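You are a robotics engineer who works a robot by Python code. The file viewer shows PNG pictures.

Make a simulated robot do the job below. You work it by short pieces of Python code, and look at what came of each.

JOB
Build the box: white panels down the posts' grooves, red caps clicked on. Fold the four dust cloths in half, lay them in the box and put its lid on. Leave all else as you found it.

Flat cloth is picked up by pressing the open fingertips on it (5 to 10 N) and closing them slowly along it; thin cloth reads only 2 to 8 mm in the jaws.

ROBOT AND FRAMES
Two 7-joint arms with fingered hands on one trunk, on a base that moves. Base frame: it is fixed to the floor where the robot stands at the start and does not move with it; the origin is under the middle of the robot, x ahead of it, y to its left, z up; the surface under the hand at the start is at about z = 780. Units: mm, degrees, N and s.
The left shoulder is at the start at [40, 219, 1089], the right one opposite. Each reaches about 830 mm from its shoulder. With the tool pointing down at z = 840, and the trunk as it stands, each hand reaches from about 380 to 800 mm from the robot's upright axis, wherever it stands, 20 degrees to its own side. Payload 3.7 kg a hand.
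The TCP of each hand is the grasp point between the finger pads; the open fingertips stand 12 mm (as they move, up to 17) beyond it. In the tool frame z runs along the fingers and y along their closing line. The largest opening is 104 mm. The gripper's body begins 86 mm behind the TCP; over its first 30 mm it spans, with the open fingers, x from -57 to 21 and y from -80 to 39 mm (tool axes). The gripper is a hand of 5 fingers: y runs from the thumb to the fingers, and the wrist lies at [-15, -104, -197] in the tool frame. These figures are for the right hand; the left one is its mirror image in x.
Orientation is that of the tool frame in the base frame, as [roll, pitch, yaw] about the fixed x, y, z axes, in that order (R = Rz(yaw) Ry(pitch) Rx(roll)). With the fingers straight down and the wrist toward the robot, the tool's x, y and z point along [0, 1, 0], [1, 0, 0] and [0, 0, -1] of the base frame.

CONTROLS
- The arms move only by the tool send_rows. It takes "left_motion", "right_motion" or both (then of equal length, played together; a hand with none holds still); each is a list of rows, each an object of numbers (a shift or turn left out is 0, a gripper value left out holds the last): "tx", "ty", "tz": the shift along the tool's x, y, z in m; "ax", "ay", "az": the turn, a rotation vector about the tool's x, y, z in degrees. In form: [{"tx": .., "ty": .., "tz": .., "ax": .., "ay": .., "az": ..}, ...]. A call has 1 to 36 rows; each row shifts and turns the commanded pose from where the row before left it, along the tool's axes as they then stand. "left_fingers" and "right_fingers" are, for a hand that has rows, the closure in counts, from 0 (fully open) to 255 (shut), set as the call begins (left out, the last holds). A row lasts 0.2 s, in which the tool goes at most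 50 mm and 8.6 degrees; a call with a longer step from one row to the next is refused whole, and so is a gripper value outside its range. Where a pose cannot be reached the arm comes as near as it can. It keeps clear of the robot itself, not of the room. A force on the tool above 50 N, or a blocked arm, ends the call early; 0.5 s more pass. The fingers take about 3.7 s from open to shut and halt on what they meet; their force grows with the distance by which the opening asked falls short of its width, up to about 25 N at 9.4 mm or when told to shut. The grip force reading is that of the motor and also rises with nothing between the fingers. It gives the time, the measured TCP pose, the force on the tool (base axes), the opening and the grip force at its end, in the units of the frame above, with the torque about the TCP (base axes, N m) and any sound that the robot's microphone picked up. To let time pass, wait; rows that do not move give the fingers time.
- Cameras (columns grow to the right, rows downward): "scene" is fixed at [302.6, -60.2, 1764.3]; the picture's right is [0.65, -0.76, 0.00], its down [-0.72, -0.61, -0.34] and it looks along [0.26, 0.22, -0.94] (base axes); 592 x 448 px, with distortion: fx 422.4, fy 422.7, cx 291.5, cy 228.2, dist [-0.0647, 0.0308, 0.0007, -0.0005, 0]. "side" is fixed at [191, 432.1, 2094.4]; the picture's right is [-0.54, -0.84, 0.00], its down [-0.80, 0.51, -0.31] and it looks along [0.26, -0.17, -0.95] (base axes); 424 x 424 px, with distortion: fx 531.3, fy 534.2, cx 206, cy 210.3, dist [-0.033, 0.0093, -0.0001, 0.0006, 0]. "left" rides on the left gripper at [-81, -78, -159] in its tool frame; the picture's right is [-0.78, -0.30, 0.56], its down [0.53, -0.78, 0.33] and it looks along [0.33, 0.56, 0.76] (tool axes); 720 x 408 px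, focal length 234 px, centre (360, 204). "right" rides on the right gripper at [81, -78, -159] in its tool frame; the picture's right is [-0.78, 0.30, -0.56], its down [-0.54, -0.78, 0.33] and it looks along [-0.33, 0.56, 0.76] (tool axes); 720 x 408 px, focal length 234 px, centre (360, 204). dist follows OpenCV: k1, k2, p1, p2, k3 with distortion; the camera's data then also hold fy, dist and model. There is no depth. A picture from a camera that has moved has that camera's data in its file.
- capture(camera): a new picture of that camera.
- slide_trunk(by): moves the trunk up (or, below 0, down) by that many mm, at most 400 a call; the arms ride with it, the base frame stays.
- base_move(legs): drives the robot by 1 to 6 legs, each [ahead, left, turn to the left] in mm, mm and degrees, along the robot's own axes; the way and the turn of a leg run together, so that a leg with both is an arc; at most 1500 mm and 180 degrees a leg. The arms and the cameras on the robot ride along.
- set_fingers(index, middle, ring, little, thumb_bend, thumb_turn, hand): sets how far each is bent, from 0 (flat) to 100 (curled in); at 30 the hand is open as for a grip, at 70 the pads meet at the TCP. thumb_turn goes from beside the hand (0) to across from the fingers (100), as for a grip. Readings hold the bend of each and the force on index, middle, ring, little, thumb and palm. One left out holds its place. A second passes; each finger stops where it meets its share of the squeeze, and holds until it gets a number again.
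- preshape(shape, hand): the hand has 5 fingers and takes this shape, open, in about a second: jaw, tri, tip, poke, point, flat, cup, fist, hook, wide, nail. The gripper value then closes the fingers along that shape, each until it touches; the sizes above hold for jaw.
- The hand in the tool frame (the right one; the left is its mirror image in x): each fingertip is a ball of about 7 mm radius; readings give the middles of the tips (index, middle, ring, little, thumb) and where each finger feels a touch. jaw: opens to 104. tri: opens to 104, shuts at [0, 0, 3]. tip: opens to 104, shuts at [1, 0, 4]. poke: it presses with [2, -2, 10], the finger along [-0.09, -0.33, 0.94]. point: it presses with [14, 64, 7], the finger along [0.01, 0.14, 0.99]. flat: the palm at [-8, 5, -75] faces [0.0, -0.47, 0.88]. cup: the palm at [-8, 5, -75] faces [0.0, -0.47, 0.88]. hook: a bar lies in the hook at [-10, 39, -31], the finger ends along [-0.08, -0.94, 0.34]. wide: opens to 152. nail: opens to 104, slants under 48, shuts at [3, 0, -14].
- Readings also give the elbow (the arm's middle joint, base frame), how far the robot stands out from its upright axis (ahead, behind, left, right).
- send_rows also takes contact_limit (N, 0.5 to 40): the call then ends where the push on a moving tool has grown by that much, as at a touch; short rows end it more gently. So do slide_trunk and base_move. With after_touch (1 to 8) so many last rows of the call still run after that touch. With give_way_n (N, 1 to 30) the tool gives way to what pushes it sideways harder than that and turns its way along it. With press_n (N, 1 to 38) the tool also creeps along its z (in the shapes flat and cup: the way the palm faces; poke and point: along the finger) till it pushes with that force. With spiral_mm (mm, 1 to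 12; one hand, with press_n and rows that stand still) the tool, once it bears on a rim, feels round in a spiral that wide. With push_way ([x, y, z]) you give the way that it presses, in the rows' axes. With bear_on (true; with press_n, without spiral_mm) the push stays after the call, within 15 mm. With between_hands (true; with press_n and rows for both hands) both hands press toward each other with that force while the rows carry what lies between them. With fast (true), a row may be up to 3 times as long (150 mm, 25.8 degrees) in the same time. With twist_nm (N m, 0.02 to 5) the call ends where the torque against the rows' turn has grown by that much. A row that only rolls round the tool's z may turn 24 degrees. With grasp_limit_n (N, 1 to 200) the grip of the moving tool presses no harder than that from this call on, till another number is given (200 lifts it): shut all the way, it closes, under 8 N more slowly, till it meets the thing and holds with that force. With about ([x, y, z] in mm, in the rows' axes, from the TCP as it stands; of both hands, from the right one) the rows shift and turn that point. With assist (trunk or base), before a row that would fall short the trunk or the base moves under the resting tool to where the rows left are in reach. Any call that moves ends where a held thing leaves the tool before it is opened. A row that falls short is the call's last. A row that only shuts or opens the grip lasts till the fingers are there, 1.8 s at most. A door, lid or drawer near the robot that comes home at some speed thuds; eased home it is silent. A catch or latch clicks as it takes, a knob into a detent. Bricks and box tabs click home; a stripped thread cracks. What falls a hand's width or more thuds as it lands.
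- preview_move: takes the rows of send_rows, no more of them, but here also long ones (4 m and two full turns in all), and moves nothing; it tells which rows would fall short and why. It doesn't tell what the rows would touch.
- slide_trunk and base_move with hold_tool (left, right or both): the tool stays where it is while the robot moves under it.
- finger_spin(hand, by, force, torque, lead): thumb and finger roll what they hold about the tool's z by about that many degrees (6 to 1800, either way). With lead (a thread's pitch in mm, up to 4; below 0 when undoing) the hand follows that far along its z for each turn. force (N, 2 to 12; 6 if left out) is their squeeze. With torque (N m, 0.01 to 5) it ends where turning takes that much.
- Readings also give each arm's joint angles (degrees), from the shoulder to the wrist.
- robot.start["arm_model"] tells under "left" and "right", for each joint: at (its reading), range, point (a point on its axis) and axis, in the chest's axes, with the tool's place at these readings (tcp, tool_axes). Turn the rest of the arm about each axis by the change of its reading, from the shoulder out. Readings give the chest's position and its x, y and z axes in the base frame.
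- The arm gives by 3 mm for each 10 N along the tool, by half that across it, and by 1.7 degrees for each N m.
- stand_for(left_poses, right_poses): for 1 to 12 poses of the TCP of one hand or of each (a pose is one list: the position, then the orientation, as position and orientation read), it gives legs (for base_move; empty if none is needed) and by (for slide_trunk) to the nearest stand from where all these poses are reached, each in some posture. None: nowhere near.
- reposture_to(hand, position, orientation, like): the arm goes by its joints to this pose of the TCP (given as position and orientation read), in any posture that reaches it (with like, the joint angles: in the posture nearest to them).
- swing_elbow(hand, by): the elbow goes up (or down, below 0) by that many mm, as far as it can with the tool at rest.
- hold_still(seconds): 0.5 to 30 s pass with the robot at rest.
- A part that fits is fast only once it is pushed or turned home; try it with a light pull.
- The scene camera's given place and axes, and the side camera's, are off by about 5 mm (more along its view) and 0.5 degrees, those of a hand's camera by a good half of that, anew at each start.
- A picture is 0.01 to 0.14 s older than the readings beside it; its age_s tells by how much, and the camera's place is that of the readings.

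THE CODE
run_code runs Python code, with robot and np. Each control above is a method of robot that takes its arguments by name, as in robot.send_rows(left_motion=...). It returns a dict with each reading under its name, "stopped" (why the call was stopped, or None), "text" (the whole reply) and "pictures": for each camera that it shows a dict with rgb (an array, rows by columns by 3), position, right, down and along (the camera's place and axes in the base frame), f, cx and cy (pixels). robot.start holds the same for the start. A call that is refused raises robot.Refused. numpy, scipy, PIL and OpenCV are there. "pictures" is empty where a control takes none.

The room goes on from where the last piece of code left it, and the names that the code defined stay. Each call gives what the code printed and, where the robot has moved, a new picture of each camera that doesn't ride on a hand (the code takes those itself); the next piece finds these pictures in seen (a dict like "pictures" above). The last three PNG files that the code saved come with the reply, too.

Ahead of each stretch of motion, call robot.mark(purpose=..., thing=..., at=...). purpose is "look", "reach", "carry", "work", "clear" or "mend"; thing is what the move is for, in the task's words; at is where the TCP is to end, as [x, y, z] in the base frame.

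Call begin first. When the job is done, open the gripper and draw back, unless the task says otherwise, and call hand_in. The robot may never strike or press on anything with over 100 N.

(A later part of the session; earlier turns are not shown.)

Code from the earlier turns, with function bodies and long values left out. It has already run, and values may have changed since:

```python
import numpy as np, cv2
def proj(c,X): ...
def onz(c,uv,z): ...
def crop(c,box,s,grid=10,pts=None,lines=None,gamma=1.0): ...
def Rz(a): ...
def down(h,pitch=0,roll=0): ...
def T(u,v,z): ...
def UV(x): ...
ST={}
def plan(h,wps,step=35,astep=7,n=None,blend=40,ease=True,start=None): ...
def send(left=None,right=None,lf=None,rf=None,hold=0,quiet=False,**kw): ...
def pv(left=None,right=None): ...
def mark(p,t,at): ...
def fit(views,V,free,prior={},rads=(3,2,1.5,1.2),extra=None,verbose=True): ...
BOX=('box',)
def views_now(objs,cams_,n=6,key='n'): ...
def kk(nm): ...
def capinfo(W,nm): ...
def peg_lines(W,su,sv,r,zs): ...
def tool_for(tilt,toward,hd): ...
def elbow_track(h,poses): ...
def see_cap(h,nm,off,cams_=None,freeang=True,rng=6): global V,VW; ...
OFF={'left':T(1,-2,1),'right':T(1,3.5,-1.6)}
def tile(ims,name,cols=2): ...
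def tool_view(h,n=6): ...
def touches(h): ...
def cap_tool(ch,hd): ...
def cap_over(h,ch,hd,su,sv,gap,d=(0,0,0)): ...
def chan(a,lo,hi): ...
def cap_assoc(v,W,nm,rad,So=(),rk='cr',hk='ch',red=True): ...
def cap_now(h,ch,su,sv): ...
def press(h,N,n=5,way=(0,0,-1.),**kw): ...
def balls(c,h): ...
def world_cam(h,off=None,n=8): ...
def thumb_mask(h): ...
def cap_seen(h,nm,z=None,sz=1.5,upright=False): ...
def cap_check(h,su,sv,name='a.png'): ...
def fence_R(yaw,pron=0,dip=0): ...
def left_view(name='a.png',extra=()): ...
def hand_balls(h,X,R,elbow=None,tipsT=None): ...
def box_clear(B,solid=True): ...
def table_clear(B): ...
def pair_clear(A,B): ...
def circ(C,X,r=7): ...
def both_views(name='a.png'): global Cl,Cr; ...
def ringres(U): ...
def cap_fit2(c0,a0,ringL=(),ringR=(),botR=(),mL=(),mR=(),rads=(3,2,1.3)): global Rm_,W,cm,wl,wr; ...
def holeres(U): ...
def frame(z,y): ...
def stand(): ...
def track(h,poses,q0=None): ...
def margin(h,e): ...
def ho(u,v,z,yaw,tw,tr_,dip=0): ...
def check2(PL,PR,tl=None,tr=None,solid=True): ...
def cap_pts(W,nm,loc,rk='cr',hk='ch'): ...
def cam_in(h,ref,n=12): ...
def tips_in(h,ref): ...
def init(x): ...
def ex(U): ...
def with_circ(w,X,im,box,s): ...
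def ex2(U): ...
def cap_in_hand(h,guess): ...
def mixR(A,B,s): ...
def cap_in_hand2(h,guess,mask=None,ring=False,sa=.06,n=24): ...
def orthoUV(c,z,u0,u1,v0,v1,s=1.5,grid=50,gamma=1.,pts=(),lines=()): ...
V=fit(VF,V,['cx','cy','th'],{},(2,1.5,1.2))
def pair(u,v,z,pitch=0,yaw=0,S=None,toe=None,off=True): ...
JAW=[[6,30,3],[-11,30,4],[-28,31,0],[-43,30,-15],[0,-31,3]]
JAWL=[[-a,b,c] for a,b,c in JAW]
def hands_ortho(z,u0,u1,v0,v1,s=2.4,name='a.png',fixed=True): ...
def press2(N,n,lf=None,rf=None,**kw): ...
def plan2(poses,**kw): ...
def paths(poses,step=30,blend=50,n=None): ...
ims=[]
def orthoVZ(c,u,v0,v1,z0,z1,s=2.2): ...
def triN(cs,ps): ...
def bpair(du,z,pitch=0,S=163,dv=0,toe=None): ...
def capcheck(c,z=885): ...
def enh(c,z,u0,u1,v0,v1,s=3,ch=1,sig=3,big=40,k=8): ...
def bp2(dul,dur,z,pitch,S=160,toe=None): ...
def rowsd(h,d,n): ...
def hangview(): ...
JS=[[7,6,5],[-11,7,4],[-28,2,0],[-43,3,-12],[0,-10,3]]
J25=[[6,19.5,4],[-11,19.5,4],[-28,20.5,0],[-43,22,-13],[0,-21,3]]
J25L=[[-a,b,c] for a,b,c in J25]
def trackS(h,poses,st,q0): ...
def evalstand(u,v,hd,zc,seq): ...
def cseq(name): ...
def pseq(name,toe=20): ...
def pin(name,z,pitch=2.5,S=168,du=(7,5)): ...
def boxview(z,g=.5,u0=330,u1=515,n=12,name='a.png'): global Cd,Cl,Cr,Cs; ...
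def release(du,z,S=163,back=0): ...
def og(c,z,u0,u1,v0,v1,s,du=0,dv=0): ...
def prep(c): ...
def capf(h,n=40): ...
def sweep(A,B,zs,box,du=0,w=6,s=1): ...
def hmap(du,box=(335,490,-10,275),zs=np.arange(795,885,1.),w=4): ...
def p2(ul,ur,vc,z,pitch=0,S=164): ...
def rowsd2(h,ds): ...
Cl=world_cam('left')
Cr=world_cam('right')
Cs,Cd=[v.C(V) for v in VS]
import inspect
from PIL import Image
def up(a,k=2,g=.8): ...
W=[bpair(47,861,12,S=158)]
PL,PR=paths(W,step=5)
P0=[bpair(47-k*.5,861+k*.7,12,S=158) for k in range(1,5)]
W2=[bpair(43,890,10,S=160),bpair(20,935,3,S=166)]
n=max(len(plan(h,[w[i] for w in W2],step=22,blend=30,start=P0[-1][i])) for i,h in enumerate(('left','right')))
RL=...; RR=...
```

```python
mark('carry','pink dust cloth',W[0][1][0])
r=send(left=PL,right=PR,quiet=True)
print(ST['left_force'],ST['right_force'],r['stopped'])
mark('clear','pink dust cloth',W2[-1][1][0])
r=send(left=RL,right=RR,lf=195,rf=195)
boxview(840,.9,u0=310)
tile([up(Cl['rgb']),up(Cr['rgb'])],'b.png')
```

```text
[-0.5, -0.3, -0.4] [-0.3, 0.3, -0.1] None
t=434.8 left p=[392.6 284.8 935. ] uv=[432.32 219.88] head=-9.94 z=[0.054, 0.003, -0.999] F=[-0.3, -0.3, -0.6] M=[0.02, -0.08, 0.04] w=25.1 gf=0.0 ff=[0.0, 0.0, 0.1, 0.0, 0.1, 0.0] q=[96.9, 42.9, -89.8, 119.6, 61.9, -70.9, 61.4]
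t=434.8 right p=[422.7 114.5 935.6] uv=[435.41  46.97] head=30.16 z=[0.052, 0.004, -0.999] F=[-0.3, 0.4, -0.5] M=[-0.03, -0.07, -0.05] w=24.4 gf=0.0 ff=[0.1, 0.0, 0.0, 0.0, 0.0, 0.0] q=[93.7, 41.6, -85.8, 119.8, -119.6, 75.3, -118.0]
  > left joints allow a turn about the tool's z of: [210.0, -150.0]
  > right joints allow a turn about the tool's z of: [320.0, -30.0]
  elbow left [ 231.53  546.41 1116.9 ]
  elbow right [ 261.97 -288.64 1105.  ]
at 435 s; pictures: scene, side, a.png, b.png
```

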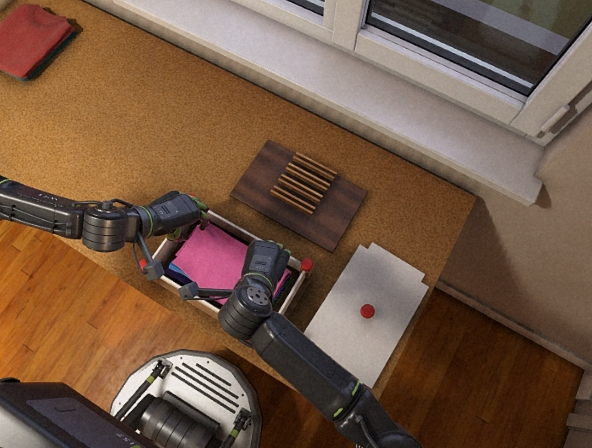

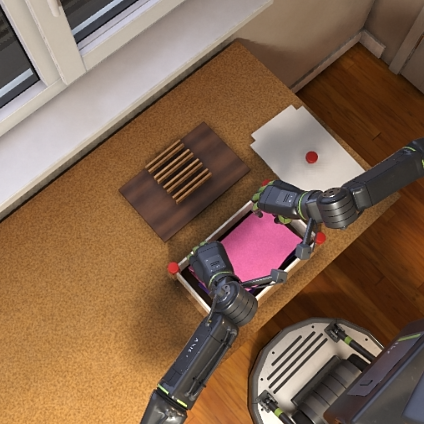

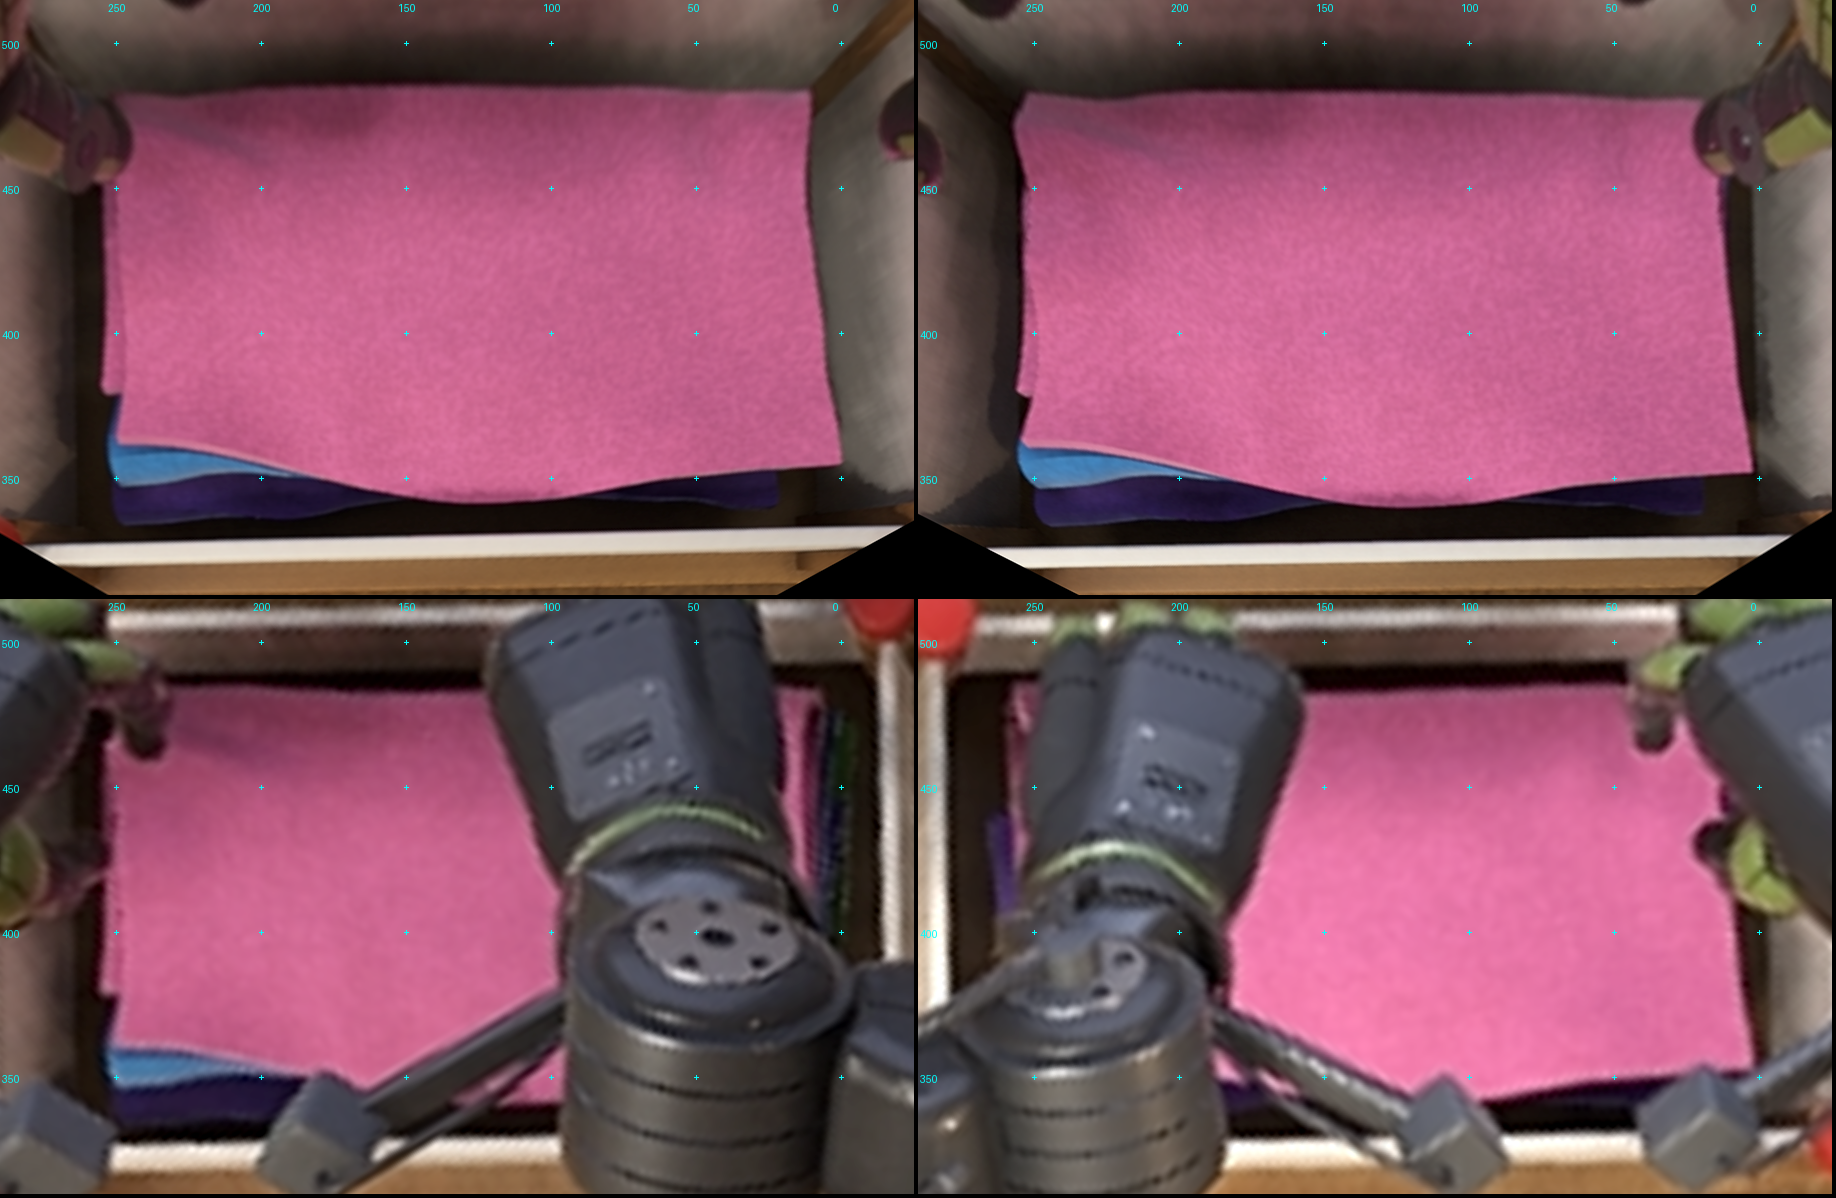

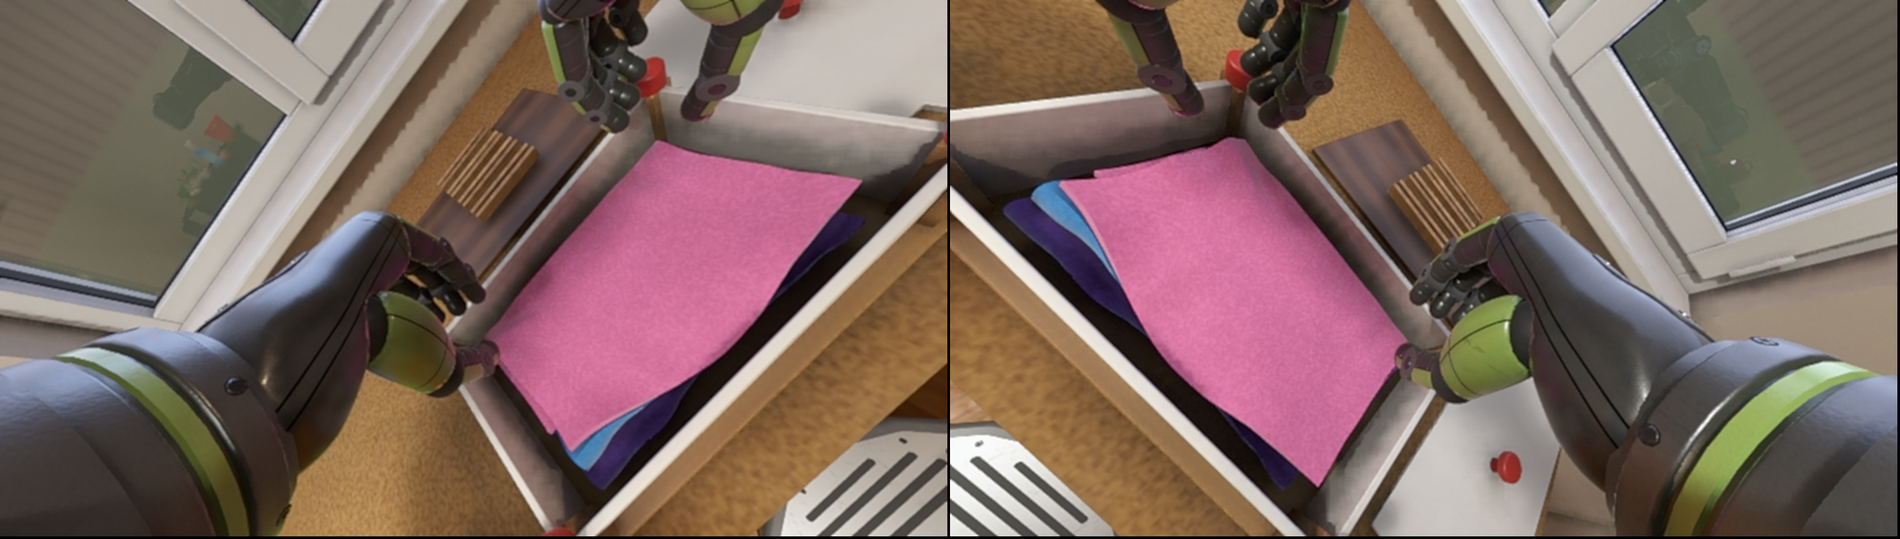

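```python
A_=capf('left');B_=capf('right')
try:
    hmap()
except Exception as e: print(e)
```

```text
hmap() missing 1 required positional argument: 'du'
at 435 s; pictures: none, as the robot has not moved
```

```python
for du in (-2,-1,0,1,2):
    S3=sweep(A_,B_,np.arange(825,870,1.),(365,475,30,230),du,w=4); print(du,S3.max(0).mean().round(3))
hmap(-2,box=(335,497,-10,275))
```

```text
-2 0.872
-1 0.758
0 0.407
1 0.267
2 0.241
      250  235  220  205  190  175  160  145  130  115  100   85   70   55   40   25   10   12
 487    .  824  838  840  844  836  838  836  841  838  842  841  841  841  837  837    .    .
 479    .  833  836  856  840  841  844  844  845  842  842  842  851  850  839  842    .    .
 471    .  838  838  865  868  842  844  859  860  842  859  862  860  858  857    .    .    .
 463    .    .  843  875  879  842  842  843  843  842  842  842  869  871  871    .    .    .
 455  835  872  843  883  884  842  842  843  844  843  843  843  843  843  877    .    .    .
 447  839  875  842  843  843  842  842  843  843  843  843  843  843  843  843  844  841  841
 439  840  845  842  842  842  841  841  842  842  842  842  842  842  843  844  846  841  842
 431  840  847  842  841  841  841  841  841  841  841  841  841  841  842  843  846  843  844
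 423  841  847  841  841  840  840  841  841  841  841  841  841  841  842  843  847  844  844
 415  840  846  842  840  840  840  841  841  841  841  841  841  841  842  843  847  844  845
 407  841  846  842  841  840  841  841  841  841  841  841  841  841  842  843  847  846  846
 399  843  846  843  842  840  841  842  842  842  842  842  842  842  842  843  847  846  847
 391  844  846  843  842  840  841  842  842  843  843  843  842  843  843  844  847  846  846
 383    .  848  844  841  840  841  842  841  843  843  843  843  843  844  845  847  846  846
 375    .    .    .  844  841  840  840  840  841  842  842  843  845  846  847  848  847  848
 367  849  852    .  844  842  840  839  838  840  841  841  844  847  848  848  849  849  849
 359  848  830  833  832  817  841  838  837  839  840  841  844  847  849  849  850  849  850
 351    .    .    .  795    .  825  824  837  837  797  840  843  845  827  801  863  845  829
 343    .    .  800  795    .  823  830  828  829  799  822  825  822  825  824  822    .    .
at 435 s; pictures: a.png
```

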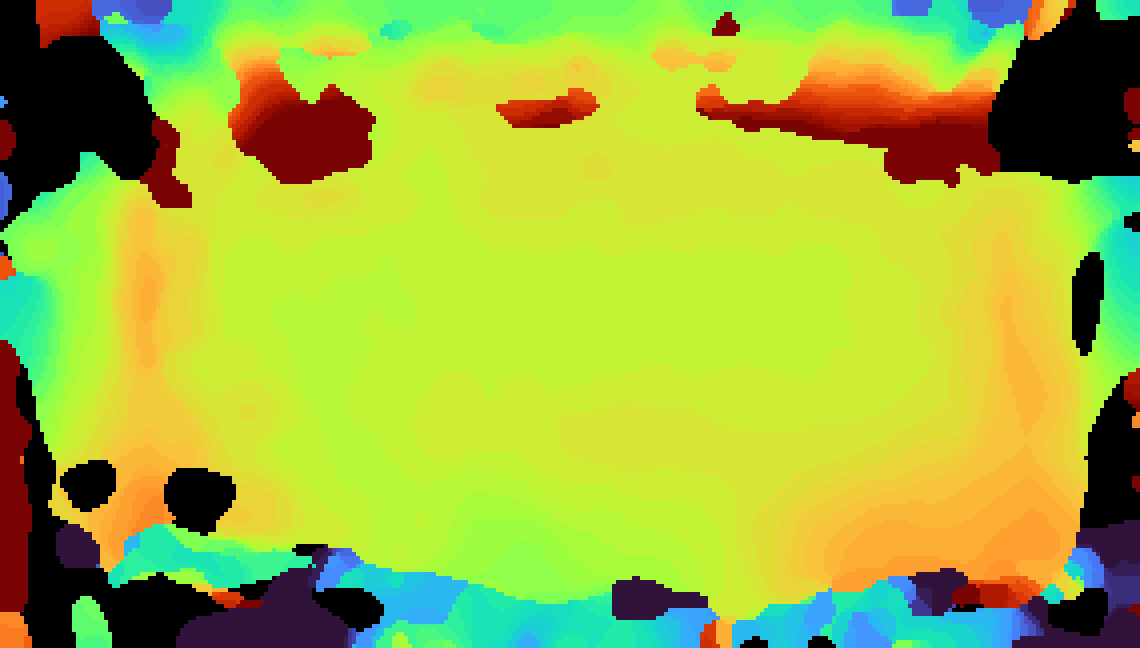

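```python
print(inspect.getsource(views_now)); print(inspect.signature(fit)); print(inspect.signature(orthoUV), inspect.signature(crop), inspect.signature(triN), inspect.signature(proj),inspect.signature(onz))
tile([orthoUV(c,783,310,690,-320,-40,2.4,gamma=1) for c in(Cs,Cd,Cr,Cl)],'a.png')
K=np.array([526,-107,800.])
ims=[]
for c in (Cs,Cd,Cr,Cl):
    p=np.array(proj(c,K)).ravel();print(p)
    x,y=int(p[0]),int(p[1]); R_=20
    im=Image.fromarray(np.asarray(c['rgb']).clip(0,255).astype('uint8')).crop((x-R_,y-R_,x+R_,y+R_)).resize((480,480),Image.BICUBIC); ims.append(im)
tile(ims,'b.png')
```

```text
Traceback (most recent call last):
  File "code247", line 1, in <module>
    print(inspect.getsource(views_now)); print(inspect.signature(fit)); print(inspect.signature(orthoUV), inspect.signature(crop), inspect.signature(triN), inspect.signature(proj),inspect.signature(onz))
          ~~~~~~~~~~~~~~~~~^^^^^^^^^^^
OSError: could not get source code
at 435 s; pictures: none, as the robot has not moved
```

```python
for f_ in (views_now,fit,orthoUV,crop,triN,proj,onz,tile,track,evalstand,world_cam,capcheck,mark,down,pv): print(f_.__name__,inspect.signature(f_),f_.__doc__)
tile([orthoUV(c,783,310,690,-320,-40,2.4,gamma=1) for c in(Cs,Cd,Cr,Cl)],'a.png')
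K=np.array([526,-107,800.])
ims=[]
for c in (Cs,Cd,Cr,Cl):
    p=np.array(proj(c,K)).ravel();print(p)
    x,y=int(p[0]),int(p[1]); R_=20
    im=Image.fromarray(np.asarray(c['rgb']).clip(0,255).astype('uint8')).crop((x-R_,y-R_,x+R_,y+R_)).resize((480,480),Image.BICUBIC); ims.append(im)
tile(ims,'b.png')
```

```text
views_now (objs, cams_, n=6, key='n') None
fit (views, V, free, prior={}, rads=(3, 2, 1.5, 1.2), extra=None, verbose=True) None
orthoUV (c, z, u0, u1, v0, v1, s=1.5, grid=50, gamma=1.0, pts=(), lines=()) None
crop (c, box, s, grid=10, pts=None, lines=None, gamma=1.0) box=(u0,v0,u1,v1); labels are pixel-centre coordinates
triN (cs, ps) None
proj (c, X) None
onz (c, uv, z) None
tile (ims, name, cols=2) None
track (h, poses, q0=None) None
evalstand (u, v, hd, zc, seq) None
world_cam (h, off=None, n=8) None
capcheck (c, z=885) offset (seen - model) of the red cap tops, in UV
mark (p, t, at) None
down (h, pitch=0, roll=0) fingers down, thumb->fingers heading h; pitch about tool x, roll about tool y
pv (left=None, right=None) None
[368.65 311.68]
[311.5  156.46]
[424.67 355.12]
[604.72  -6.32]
at 435 s; pictures: a.png, b.png
```

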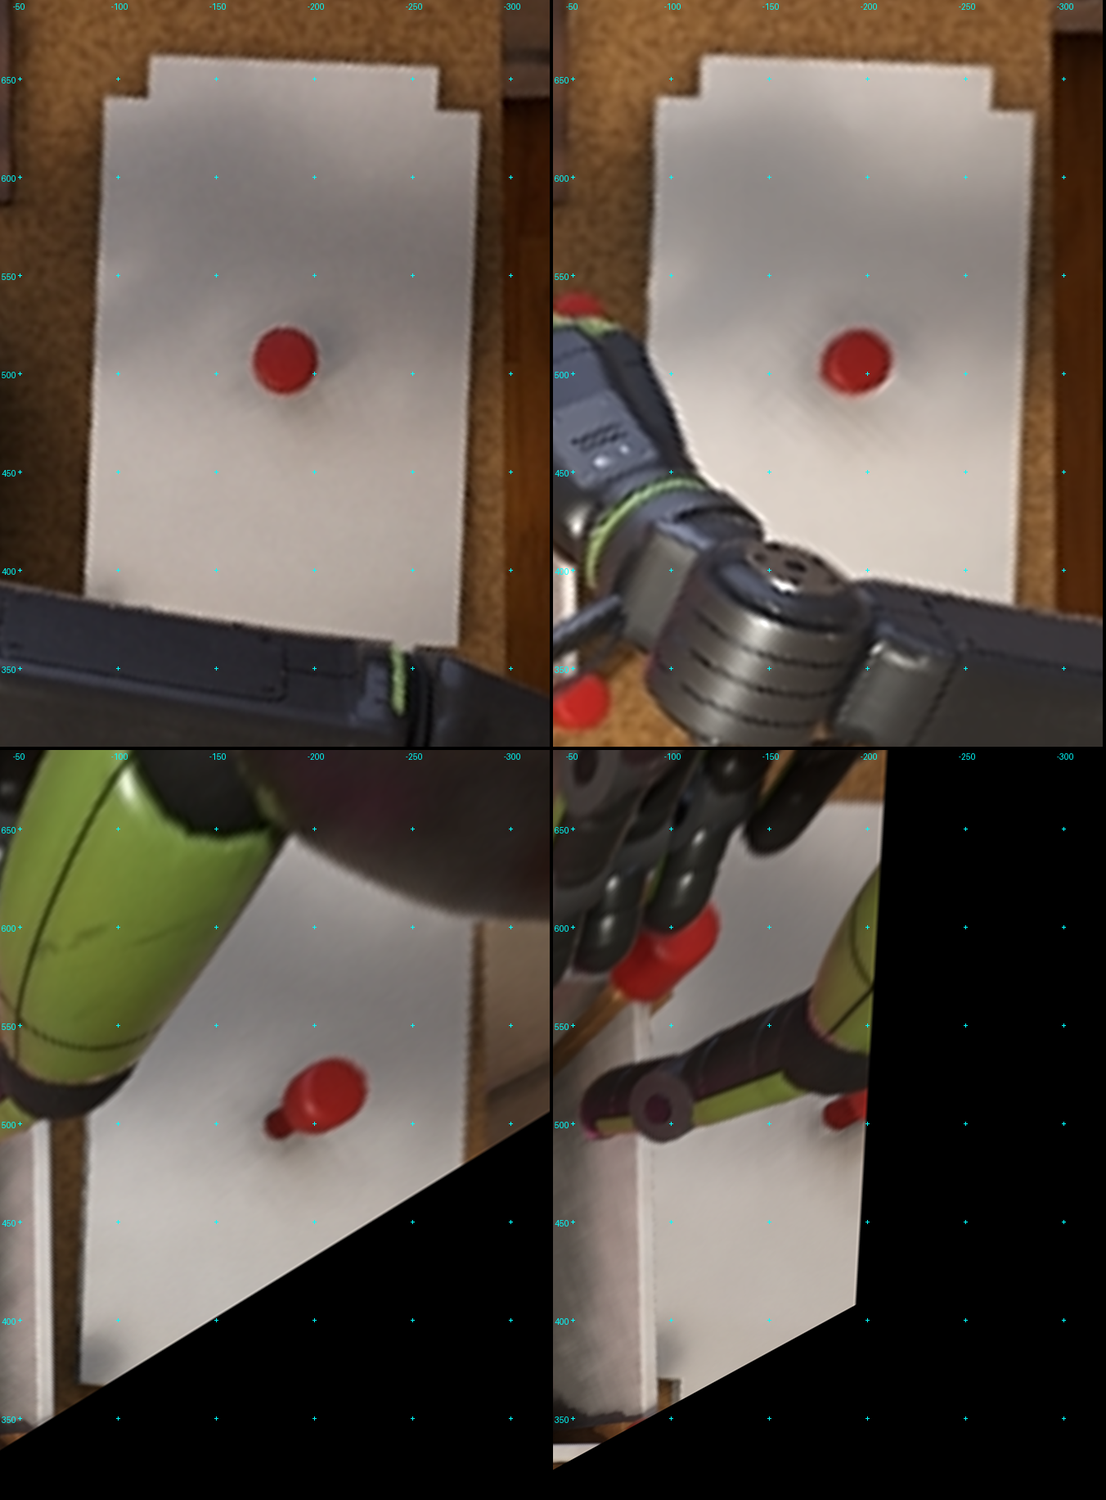

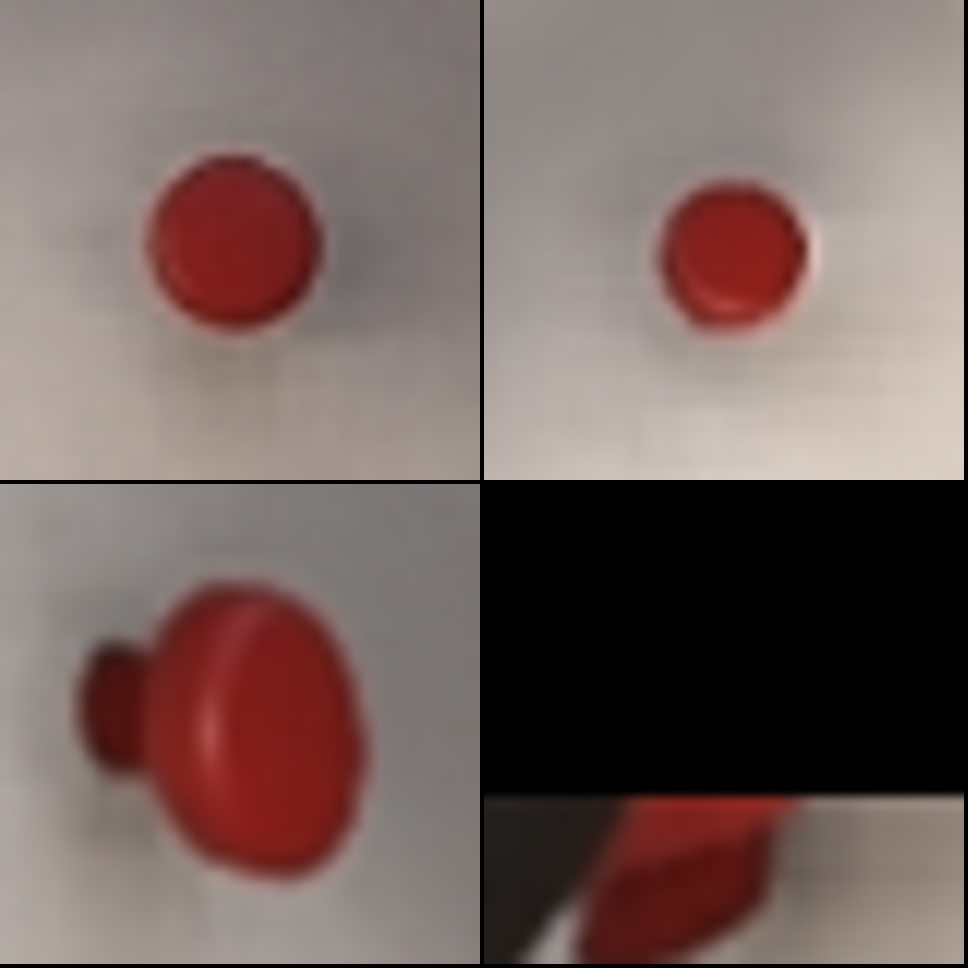

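```python
from scipy.optimize import least_squares
from scipy.ndimage import map_coordinates
def lidpoly(L,W,nl,nw):
    a,b=L/2,W/2
    return np.array([[a-nl,b],[a-nl,b-nw],[a,b-nw],[a,-b+nw],[a-nl,-b+nw],[a-nl,-b],[-a+nl,-b],[-a+nl,-b+nw],[-a,-b+nw],[-a,b-nw],[-a+nl,b-nw],[-a+nl,b]])
def P2(c,X): return np.array(proj(c,np.asarray(X,float))).reshape(-1,2)
def samp(im,p): return map_coordinates(im,[p[...,1].ravel(),p[...,0].ravel()],order=1,mode='nearest').reshape(p.shape[:-1])
def lid_samples(d,step=5,m=4):
    P=lidpoly(*d);o=[]
    for i in range(12):
        a,b=P[i],P[(i+1)%12];Ln=np.linalg.norm(b-a);t=(b-a)/Ln;nrm=np.array([-t[1],t[0]])
        for s in np.arange(m,Ln-m+.1,step if Ln>40 else 3): o.append((i,s/Ln,nrm))
    return o
def lid_pt(x,i,s):
    P=lidpoly(*x[4:8]);q=P[i]*(1-s)+P[(i+1)%12]*s
    return np.array([x[0],x[1],x[2]])+Rz(x[3])@np.r_[q,0]
def lid_edges(c,x,rad=5,chan=lambda a:a[...,2],thr=25):
    im=chan(np.asarray(c['rgb'],float));E=[]
    ds=np.arange(-rad-3,rad+3.01,.25)
    for i,s,nm in lid_samples(x[4:8]):
        X=lid_pt(x,i,s);N=Rz(x[3])@np.r_[nm,0];pp=P2(c,X+ds[:,None]*N)
        if (pp<1).any() or (pp[:,0]>im.shape[1]-2).any() or (pp[:,1]>im.shape[0]-2).any(): continue
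        v=samp(im,pp);g=np.convolve(v,np.r_[-np.ones(6),np.ones(6)]/6,'valid');dd=(ds[5:-6]+ds[6:-5])/2
        k=g.argmax()
        if g[k]<thr or k in(0,len(g)-1) or v[:4].mean()<85: continue
        w=np.clip(g-g[k]*.6,0,None)*(abs(dd-dd[k])<3);d=(w*dd).sum()/w.sum()
        E.append((i,s,nm,P2(c,X+d*N)[0]))
    return E
c0=T(501,-183,782.7);x=np.array([c0[0],c0[1],782.7,9-2.4,317,192,23,23.])
def lidfit(cs,x,free,rads=(4,2.5,2),**kw):
    x=x.copy()
    for rad in rads:
        Es=[lid_edges(c,x,rad,**kw) for c in cs]
        def res(p):
            y=x.copy();y[free]=p;o=[]
            for c,E in zip(cs,Es):
                if not E: continue
                px=np.array([e[3] for e in E]);X=np.array([onz(c,p_,y[2]) for p_ in px]).reshape(-1,3)
                for e,X_ in zip(E,X): o.append((X_-lid_pt(y,e[0],e[1]))@(Rz(y[3])@np.r_[e[2],0]))
            return np.array(o)
        r=least_squares(res,x[free],loss='soft_l1',f_scale=.4);x[free]=r.x
    print('n',[len(E) for E in Es],'rms',np.sqrt(np.mean(np.clip(r.fun,-2,2)**2)).round(2),'uv',UV(x[:3]).round(1),x[2:].round(2));return x
for cs in([Cs],[Cd],[Cs,Cd]): LID=lidfit(cs,x,[0,1,3,4,5,6,7])
lidfit([Cr],LID,[0,1,3])
# knob silhouette
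def redness(c): a=np.asarray(c['rgb'],float); return (a[...,0]-a[...,1])/(a[...,0]+a[...,1]+10)
def ring(cx,cy,z,r,n=48): t=np.linspace(0,2*np.pi,n,endpoint=False); return np.c_[cx+r*np.cos(t),cy+r*np.sin(t),np.full(n,z)]
def knobmask(c,k,box,S=8):
    m=np.zeros(((box[3]-box[1])*S,(box[2]-box[0])*S),np.uint8);cx,cy,r,z0,z1,rs=k
    for P in(np.r_[ring(cx,cy,z0,r-1.5),ring(cx,cy,z0+1.5,r),ring(cx,cy,z1-1.5,r),ring(cx,cy,z1,r-1.5)],np.r_[ring(cx,cy,782.7,rs),ring(cx,cy,z0,rs)]):
        p=(P2(c,P)-box[:2]+.5)*S-.5;cv2.fillConvexPoly(m,cv2.convexHull(np.round(p*16).astype(np.int32)),255,cv2.LINE_AA,4)
    return cv2.GaussianBlur(cv2.resize(m.astype(np.float32)/255,None,fx=1/S,fy=1/S,interpolation=cv2.INTER_AREA),(0,0),.6)
def knobfit(cs,k0):
    D=[]
    for c in cs:
        p=P2(c,[k0[0],k0[1],805])[0].astype(int);b=np.r_[p-24,p+24];g=np.asarray(c['rgb'],float)[b[1]:b[3],b[0]:b[2],1]
        bg=np.median(np.r_[g[0],g[-1],g[:,0],g[:,-1]])*.9;fg=np.percentile(g,3);D.append((b,np.clip((bg-g)/(bg-fg),0,1)))
    def res(p):
        o=[]
        for j,(c,(b,m)) in enumerate(zip(cs,D)):
            k=p[:6].copy();k[:2]+=p[6+2*j:8+2*j];o.append((knobmask(c,k,b)-m).ravel())
        return np.r_[np.concatenate(o),p[6:]*.4]
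    r=least_squares(res,np.r_[k0,np.zeros(2*len(cs))],diff_step=None,x_scale=1,jac=lambda p:np.array([(res(p+.2*e)-res(p-.2*e))/.4 for e in np.eye(len(p))]).T);print(r.x.round(1),UV(np.r_[r.x[:2],0]));return r.x
KN=knobfit([Cs,Cd,Cr],np.r_[LID[:2],16,803,815,7])
```

```text
n [156] rms 0.24 uv [ 501.  -183.1  782.7] [782.7    6.63 316.85 191.27  22.04  21.98]
n [127] rms 0.37 uv [ 501.3 -183.5  782.7] [782.7    6.67 316.52 192.05  22.11  21.68]
n [157, 127] rms 0.41 uv [ 501.  -183.3  782.7] [782.7    6.65 316.98 191.63  22.1   21.82]
n [42] rms 0.37 uv [ 698.1 -189.2  782.7] [782.7    6.71 316.98 191.63  22.1   21.82]
[ 523.7 -102.9   15.4  799.6  811.     7.8    0.5   -0.2    0.7   -0.6   -1.2    0.8] [ 501.17 -183.6     0.  ]
at 435 s; pictures: none, as the robot has not moved
```

```python
print(JAW,J25,JS,ST['right_fingertips'])
KC=np.array([LID[0],LID[1],808.5]); BC=np.array([V['cx'],V['cy'],808.5+864.3-777.3])
def gp(C,h,dz=0,off=None):
    R=down(h); return (C-R@np.array([-2.5,0,0])+[0,0,dz]-(OFF['right'] if off is None else off),R)
turn=V['th']+90-LID[3]; print(turn)
for h0,dt in((-45,turn),(-55,turn),(-65,turn),(15,turn-180),(25,turn-180)):
    W=[(T(470,-110,925),down(30+(h0-30)*.65)),gp(KC,h0,65),gp(KC,h0,0)]
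    P=plan('right',W,step=35)
    W2=[gp(KC,h0,125),gp(KC*.6+BC*.4,h0+dt*.55,105),gp(BC,h0+dt,45),gp(BC,h0+dt,0)]
    P2_=plan('right',W2,step=35,start=P[-1])
    e=np.array(track('right',P+P2_));print(h0,len(P),len(P2_),'err',e[:,3].max().round(1),'elb min',e[:,2].min().round());print(e[[len(P)-1,len(P)+5,-6,-1]].round(0))
```

```text
[[6, 30, 3], [-11, 30, 4], [-28, 31, 0], [-43, 30, -15], [0, -31, 3]] [[6, 19.5, 4], [-11, 19.5, 4], [-28, 20.5, 0], [-43, 22, -13], [0, -21, 3]] [[7, 6, 5], [-11, 7, 4], [-28, 2, 0], [-43, 3, -12], [0, -10, 3]] [[6.3, 19.6, 3.8], [-10.6, 18.5, 4.0], [-27.5, 20.2, 0.4], [-42.7, 21.7, -11.8], [0.0, -19.9, 3.9]]
93.40076515797736
-45 15 20 err 0.0 elb min 1054.0
[[ 234. -323. 1054.    0.   82.   50.  -94.   99. -132.   92.  -72.]
 [ 230. -329. 1105.    0.   95.   51.  -87.  106. -123.  100.  -86.]
 [ 266. -286. 1107.    0.   94.   41.  -84.  117. -115.   77. -120.]
 [ 297. -236. 1081.    0.   88.   31.  -87.  114. -118.   67. -129.]]
-55 16 20 err 0.0 elb min 1052.0
[[ 246. -310. 1052.    0.   82.   47.  -93.   95. -130.   98.  -65.]
 [ 243. -316. 1106.    0.   95.   48.  -87.  103. -122.  106.  -78.]
 [ 275. -273. 1110.    0.   95.   38.  -85.  117. -118.   84. -108.]
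 [ 302. -224. 1083.    0.   89.   28.  -88.  115. -123.   74. -117.]]
-65 18 20 err 0.0 elb min 1050.0
[[ 256. -297. 1050.    0.   81.   44.  -92.   90. -127.  102.  -58.]
 [ 254. -302. 1106.    0.   94.   45.  -87.   99. -121.  111.  -70.]
 [ 284. -258. 1112.    0.   95.   35.  -85.  117. -120.   91.  -98.]
 [ 307. -209. 1086.    0.   90.   26.  -88.  115. -125.   81. -105.]]
15 11 19 err 0.0 elb min 1059.0
[[ 163. -378. 1059.    0.   79.   66.  -92.  103. -122.   51. -135.]
 [ 185. -365. 1100.    0.   94.   62.  -86.  110. -117.   76. -121.]
 [ 308. -163. 1172.    0.  107.   17. -100.   97.  -99.  112.  -42.]
 [ 312.  -45. 1161.    0.  105.   -5. -108.   77.  -84.  110.  -21.]]
25 11 19 err 0.0 elb min 1059.0
[[ 159. -380. 1059.    0.   79.   67.  -91.  100. -113.   46. -152.]
 [ 175. -372. 1098.    0.   94.   64.  -86.  108. -112.   70. -134.]
 [ 309. -180. 1154.    0.  103.   20.  -95.  102. -106.  112.  -51.]
 [ 316.  -58. 1153.    0.  103.   -2. -105.   83.  -91.  111.  -27.]]
at 435 s; pictures: none, as the robot has not moved
```

```python
H0=-45;H1=H0+turn
LP=(T(420,378,955),down(-10))
WR=[(T(475,-115,930),down(-18)),gp(KC,H0,45)]
PR=plan('right',WR,step=35,blend=60);PL=plan('left',[LP],n=len(PR))
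JO=[[6,59,3],[-11,59,4],[-28,60,0],[-43,57,-19],[0,-60,2]]
J56=[[6,35,3],[-11,35,4],[-28,36,0],[-43,35,-15],[0,-36,3]]
print(JAWL)
check2(PL,PR,(np.array(JO)*[-1,1,1]).tolist(),J56,True)
P2_=plan('right',[gp(KC,H0,125),gp(KC*.6+BC*.4,H0+turn*.55,105),gp(BC,H1,45),gp(BC,H1,0)],step=35,start=gp(KC,H0,0))
er=track('right',PR+P2_)[len(PR):];el=track('left',PL)[-1]
A=hand_balls('left',*LP,T(*el[:3]),(np.array(JO)*[-1,1,1]).tolist())
print([round(pair_clear(A,hand_balls('right',*p,T(*e[:3]),J25))) for p,e in zip(P2_,er)])
print(pv(PL,PR))
```

```text
[[-6, 30, 3], [11, 30, 4], [28, 31, 0], [43, 30, -15], [0, -31, 3]]
rows: boxL boxR tabL tabR pair errL errR elbL elbR
[[  57   55   52   50   48   49   51   54   57   62   69   76   80]
 [  54   46   40   39   40   52   69   78   84   92   99  106  110]
 [ 144  146  148  150  152  154  156  158  160  162  164  166  166]
 [ 144  144  143  143  142  142  139  134  122  106   87   72   65]
 [  31   51   78  108  139  172  204  236  276  315  345  366  378]
 [   0    0    0    0    0    0    0    0    0    0    0    0    0]
 [   0    0    0    0    0    0    0    0    0    0    0    0    0]
 [1117 1116 1116 1116 1116 1115 1114 1114 1113 1112 1111 1111 1110]
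 [1104 1104 1104 1104 1103 1103 1102 1100 1095 1088 1081 1075 1072]]
[ 117.26  627.9  1110.22    0.     98.9    68.02  -87.8   117.42   79.29  -65.48   31.78] [ 232.53 -326.3  1071.87    0.     86.14   50.74  -91.46  100.25 -128.83   96.31  -75.05]
[384, 378, 374, 367, 359, 349, 328, 308, 291, 275, 260, 244, 222, 201, 180, 162, 145, 137, 136, 140]
every row is in reach
None
at 435 s; pictures: scene, side
```

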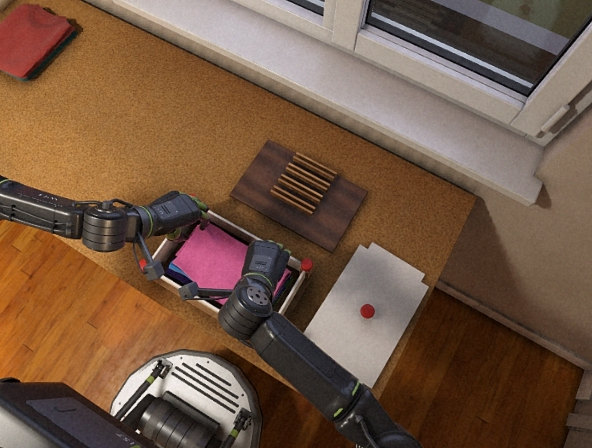

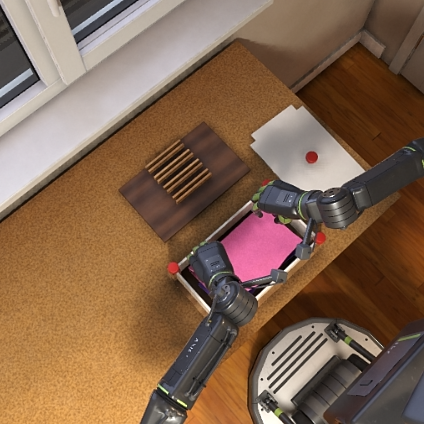

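```python
mark('reach','lid',gp(KC,H0,0)[0])
r=send(left=PL,right=PR,lf=0,rf=125)
Cl=world_cam('left',n=12);Cr=world_cam('right',n=12);VS=views_now([BOX],('scene','side'),16);Cs,Cd=[v.C(V) for v in VS]
tile([orthoUV(c,840,320,515,-25,290,2.9,gamma=.7) for c in(Cl,Cs,Cd)],'a.png')
tile([up(Cl['rgb']),up(Cr['rgb'])],'b.png')
```

```text
t=437.8 left p=[355.9 439.3 955.3] uv=[420.24 378.22] head=-10.00 z=[0.001, 0.005, -1.0] F=[-0.3, -0.1, -0.7] M=[-0.01, -0.09, 0.02] w=97.4 gf=0.0 ff=[0.0, 0.1, 0.1, 0.1, 0.1, 0.1] q=[98.8, 68.4, -87.2, 118.1, 78.9, -66.2, 32.3]
t=437.8 right p=[ 525.6 -104.2  854.1] uv=[ 502.83 -185.14] head=-45.00 z=[0.002, -0.0, -1.0] F=[-0.6, 0.4, 0.0] M=[-0.05, -0.07, 0.0] w=51.2 gf=0.1 ff=[0.0, 0.0, 0.1, 0.0, 0.0, 0.0] q=[85.3, 50.6, -90.1, 100.2, -129.5, 96.6, -75.5]
  > left joints allow a turn about the tool's z of: [190.0, -160.0]
  > right joints allow a turn about the tool's z of: [260.0, -80.0]
  elbow left [ 117.88  629.21 1109.  ]
  elbow right [ 229.82 -326.07 1070.  ]
at 439 s; pictures: scene, side, a.png, b.png
```

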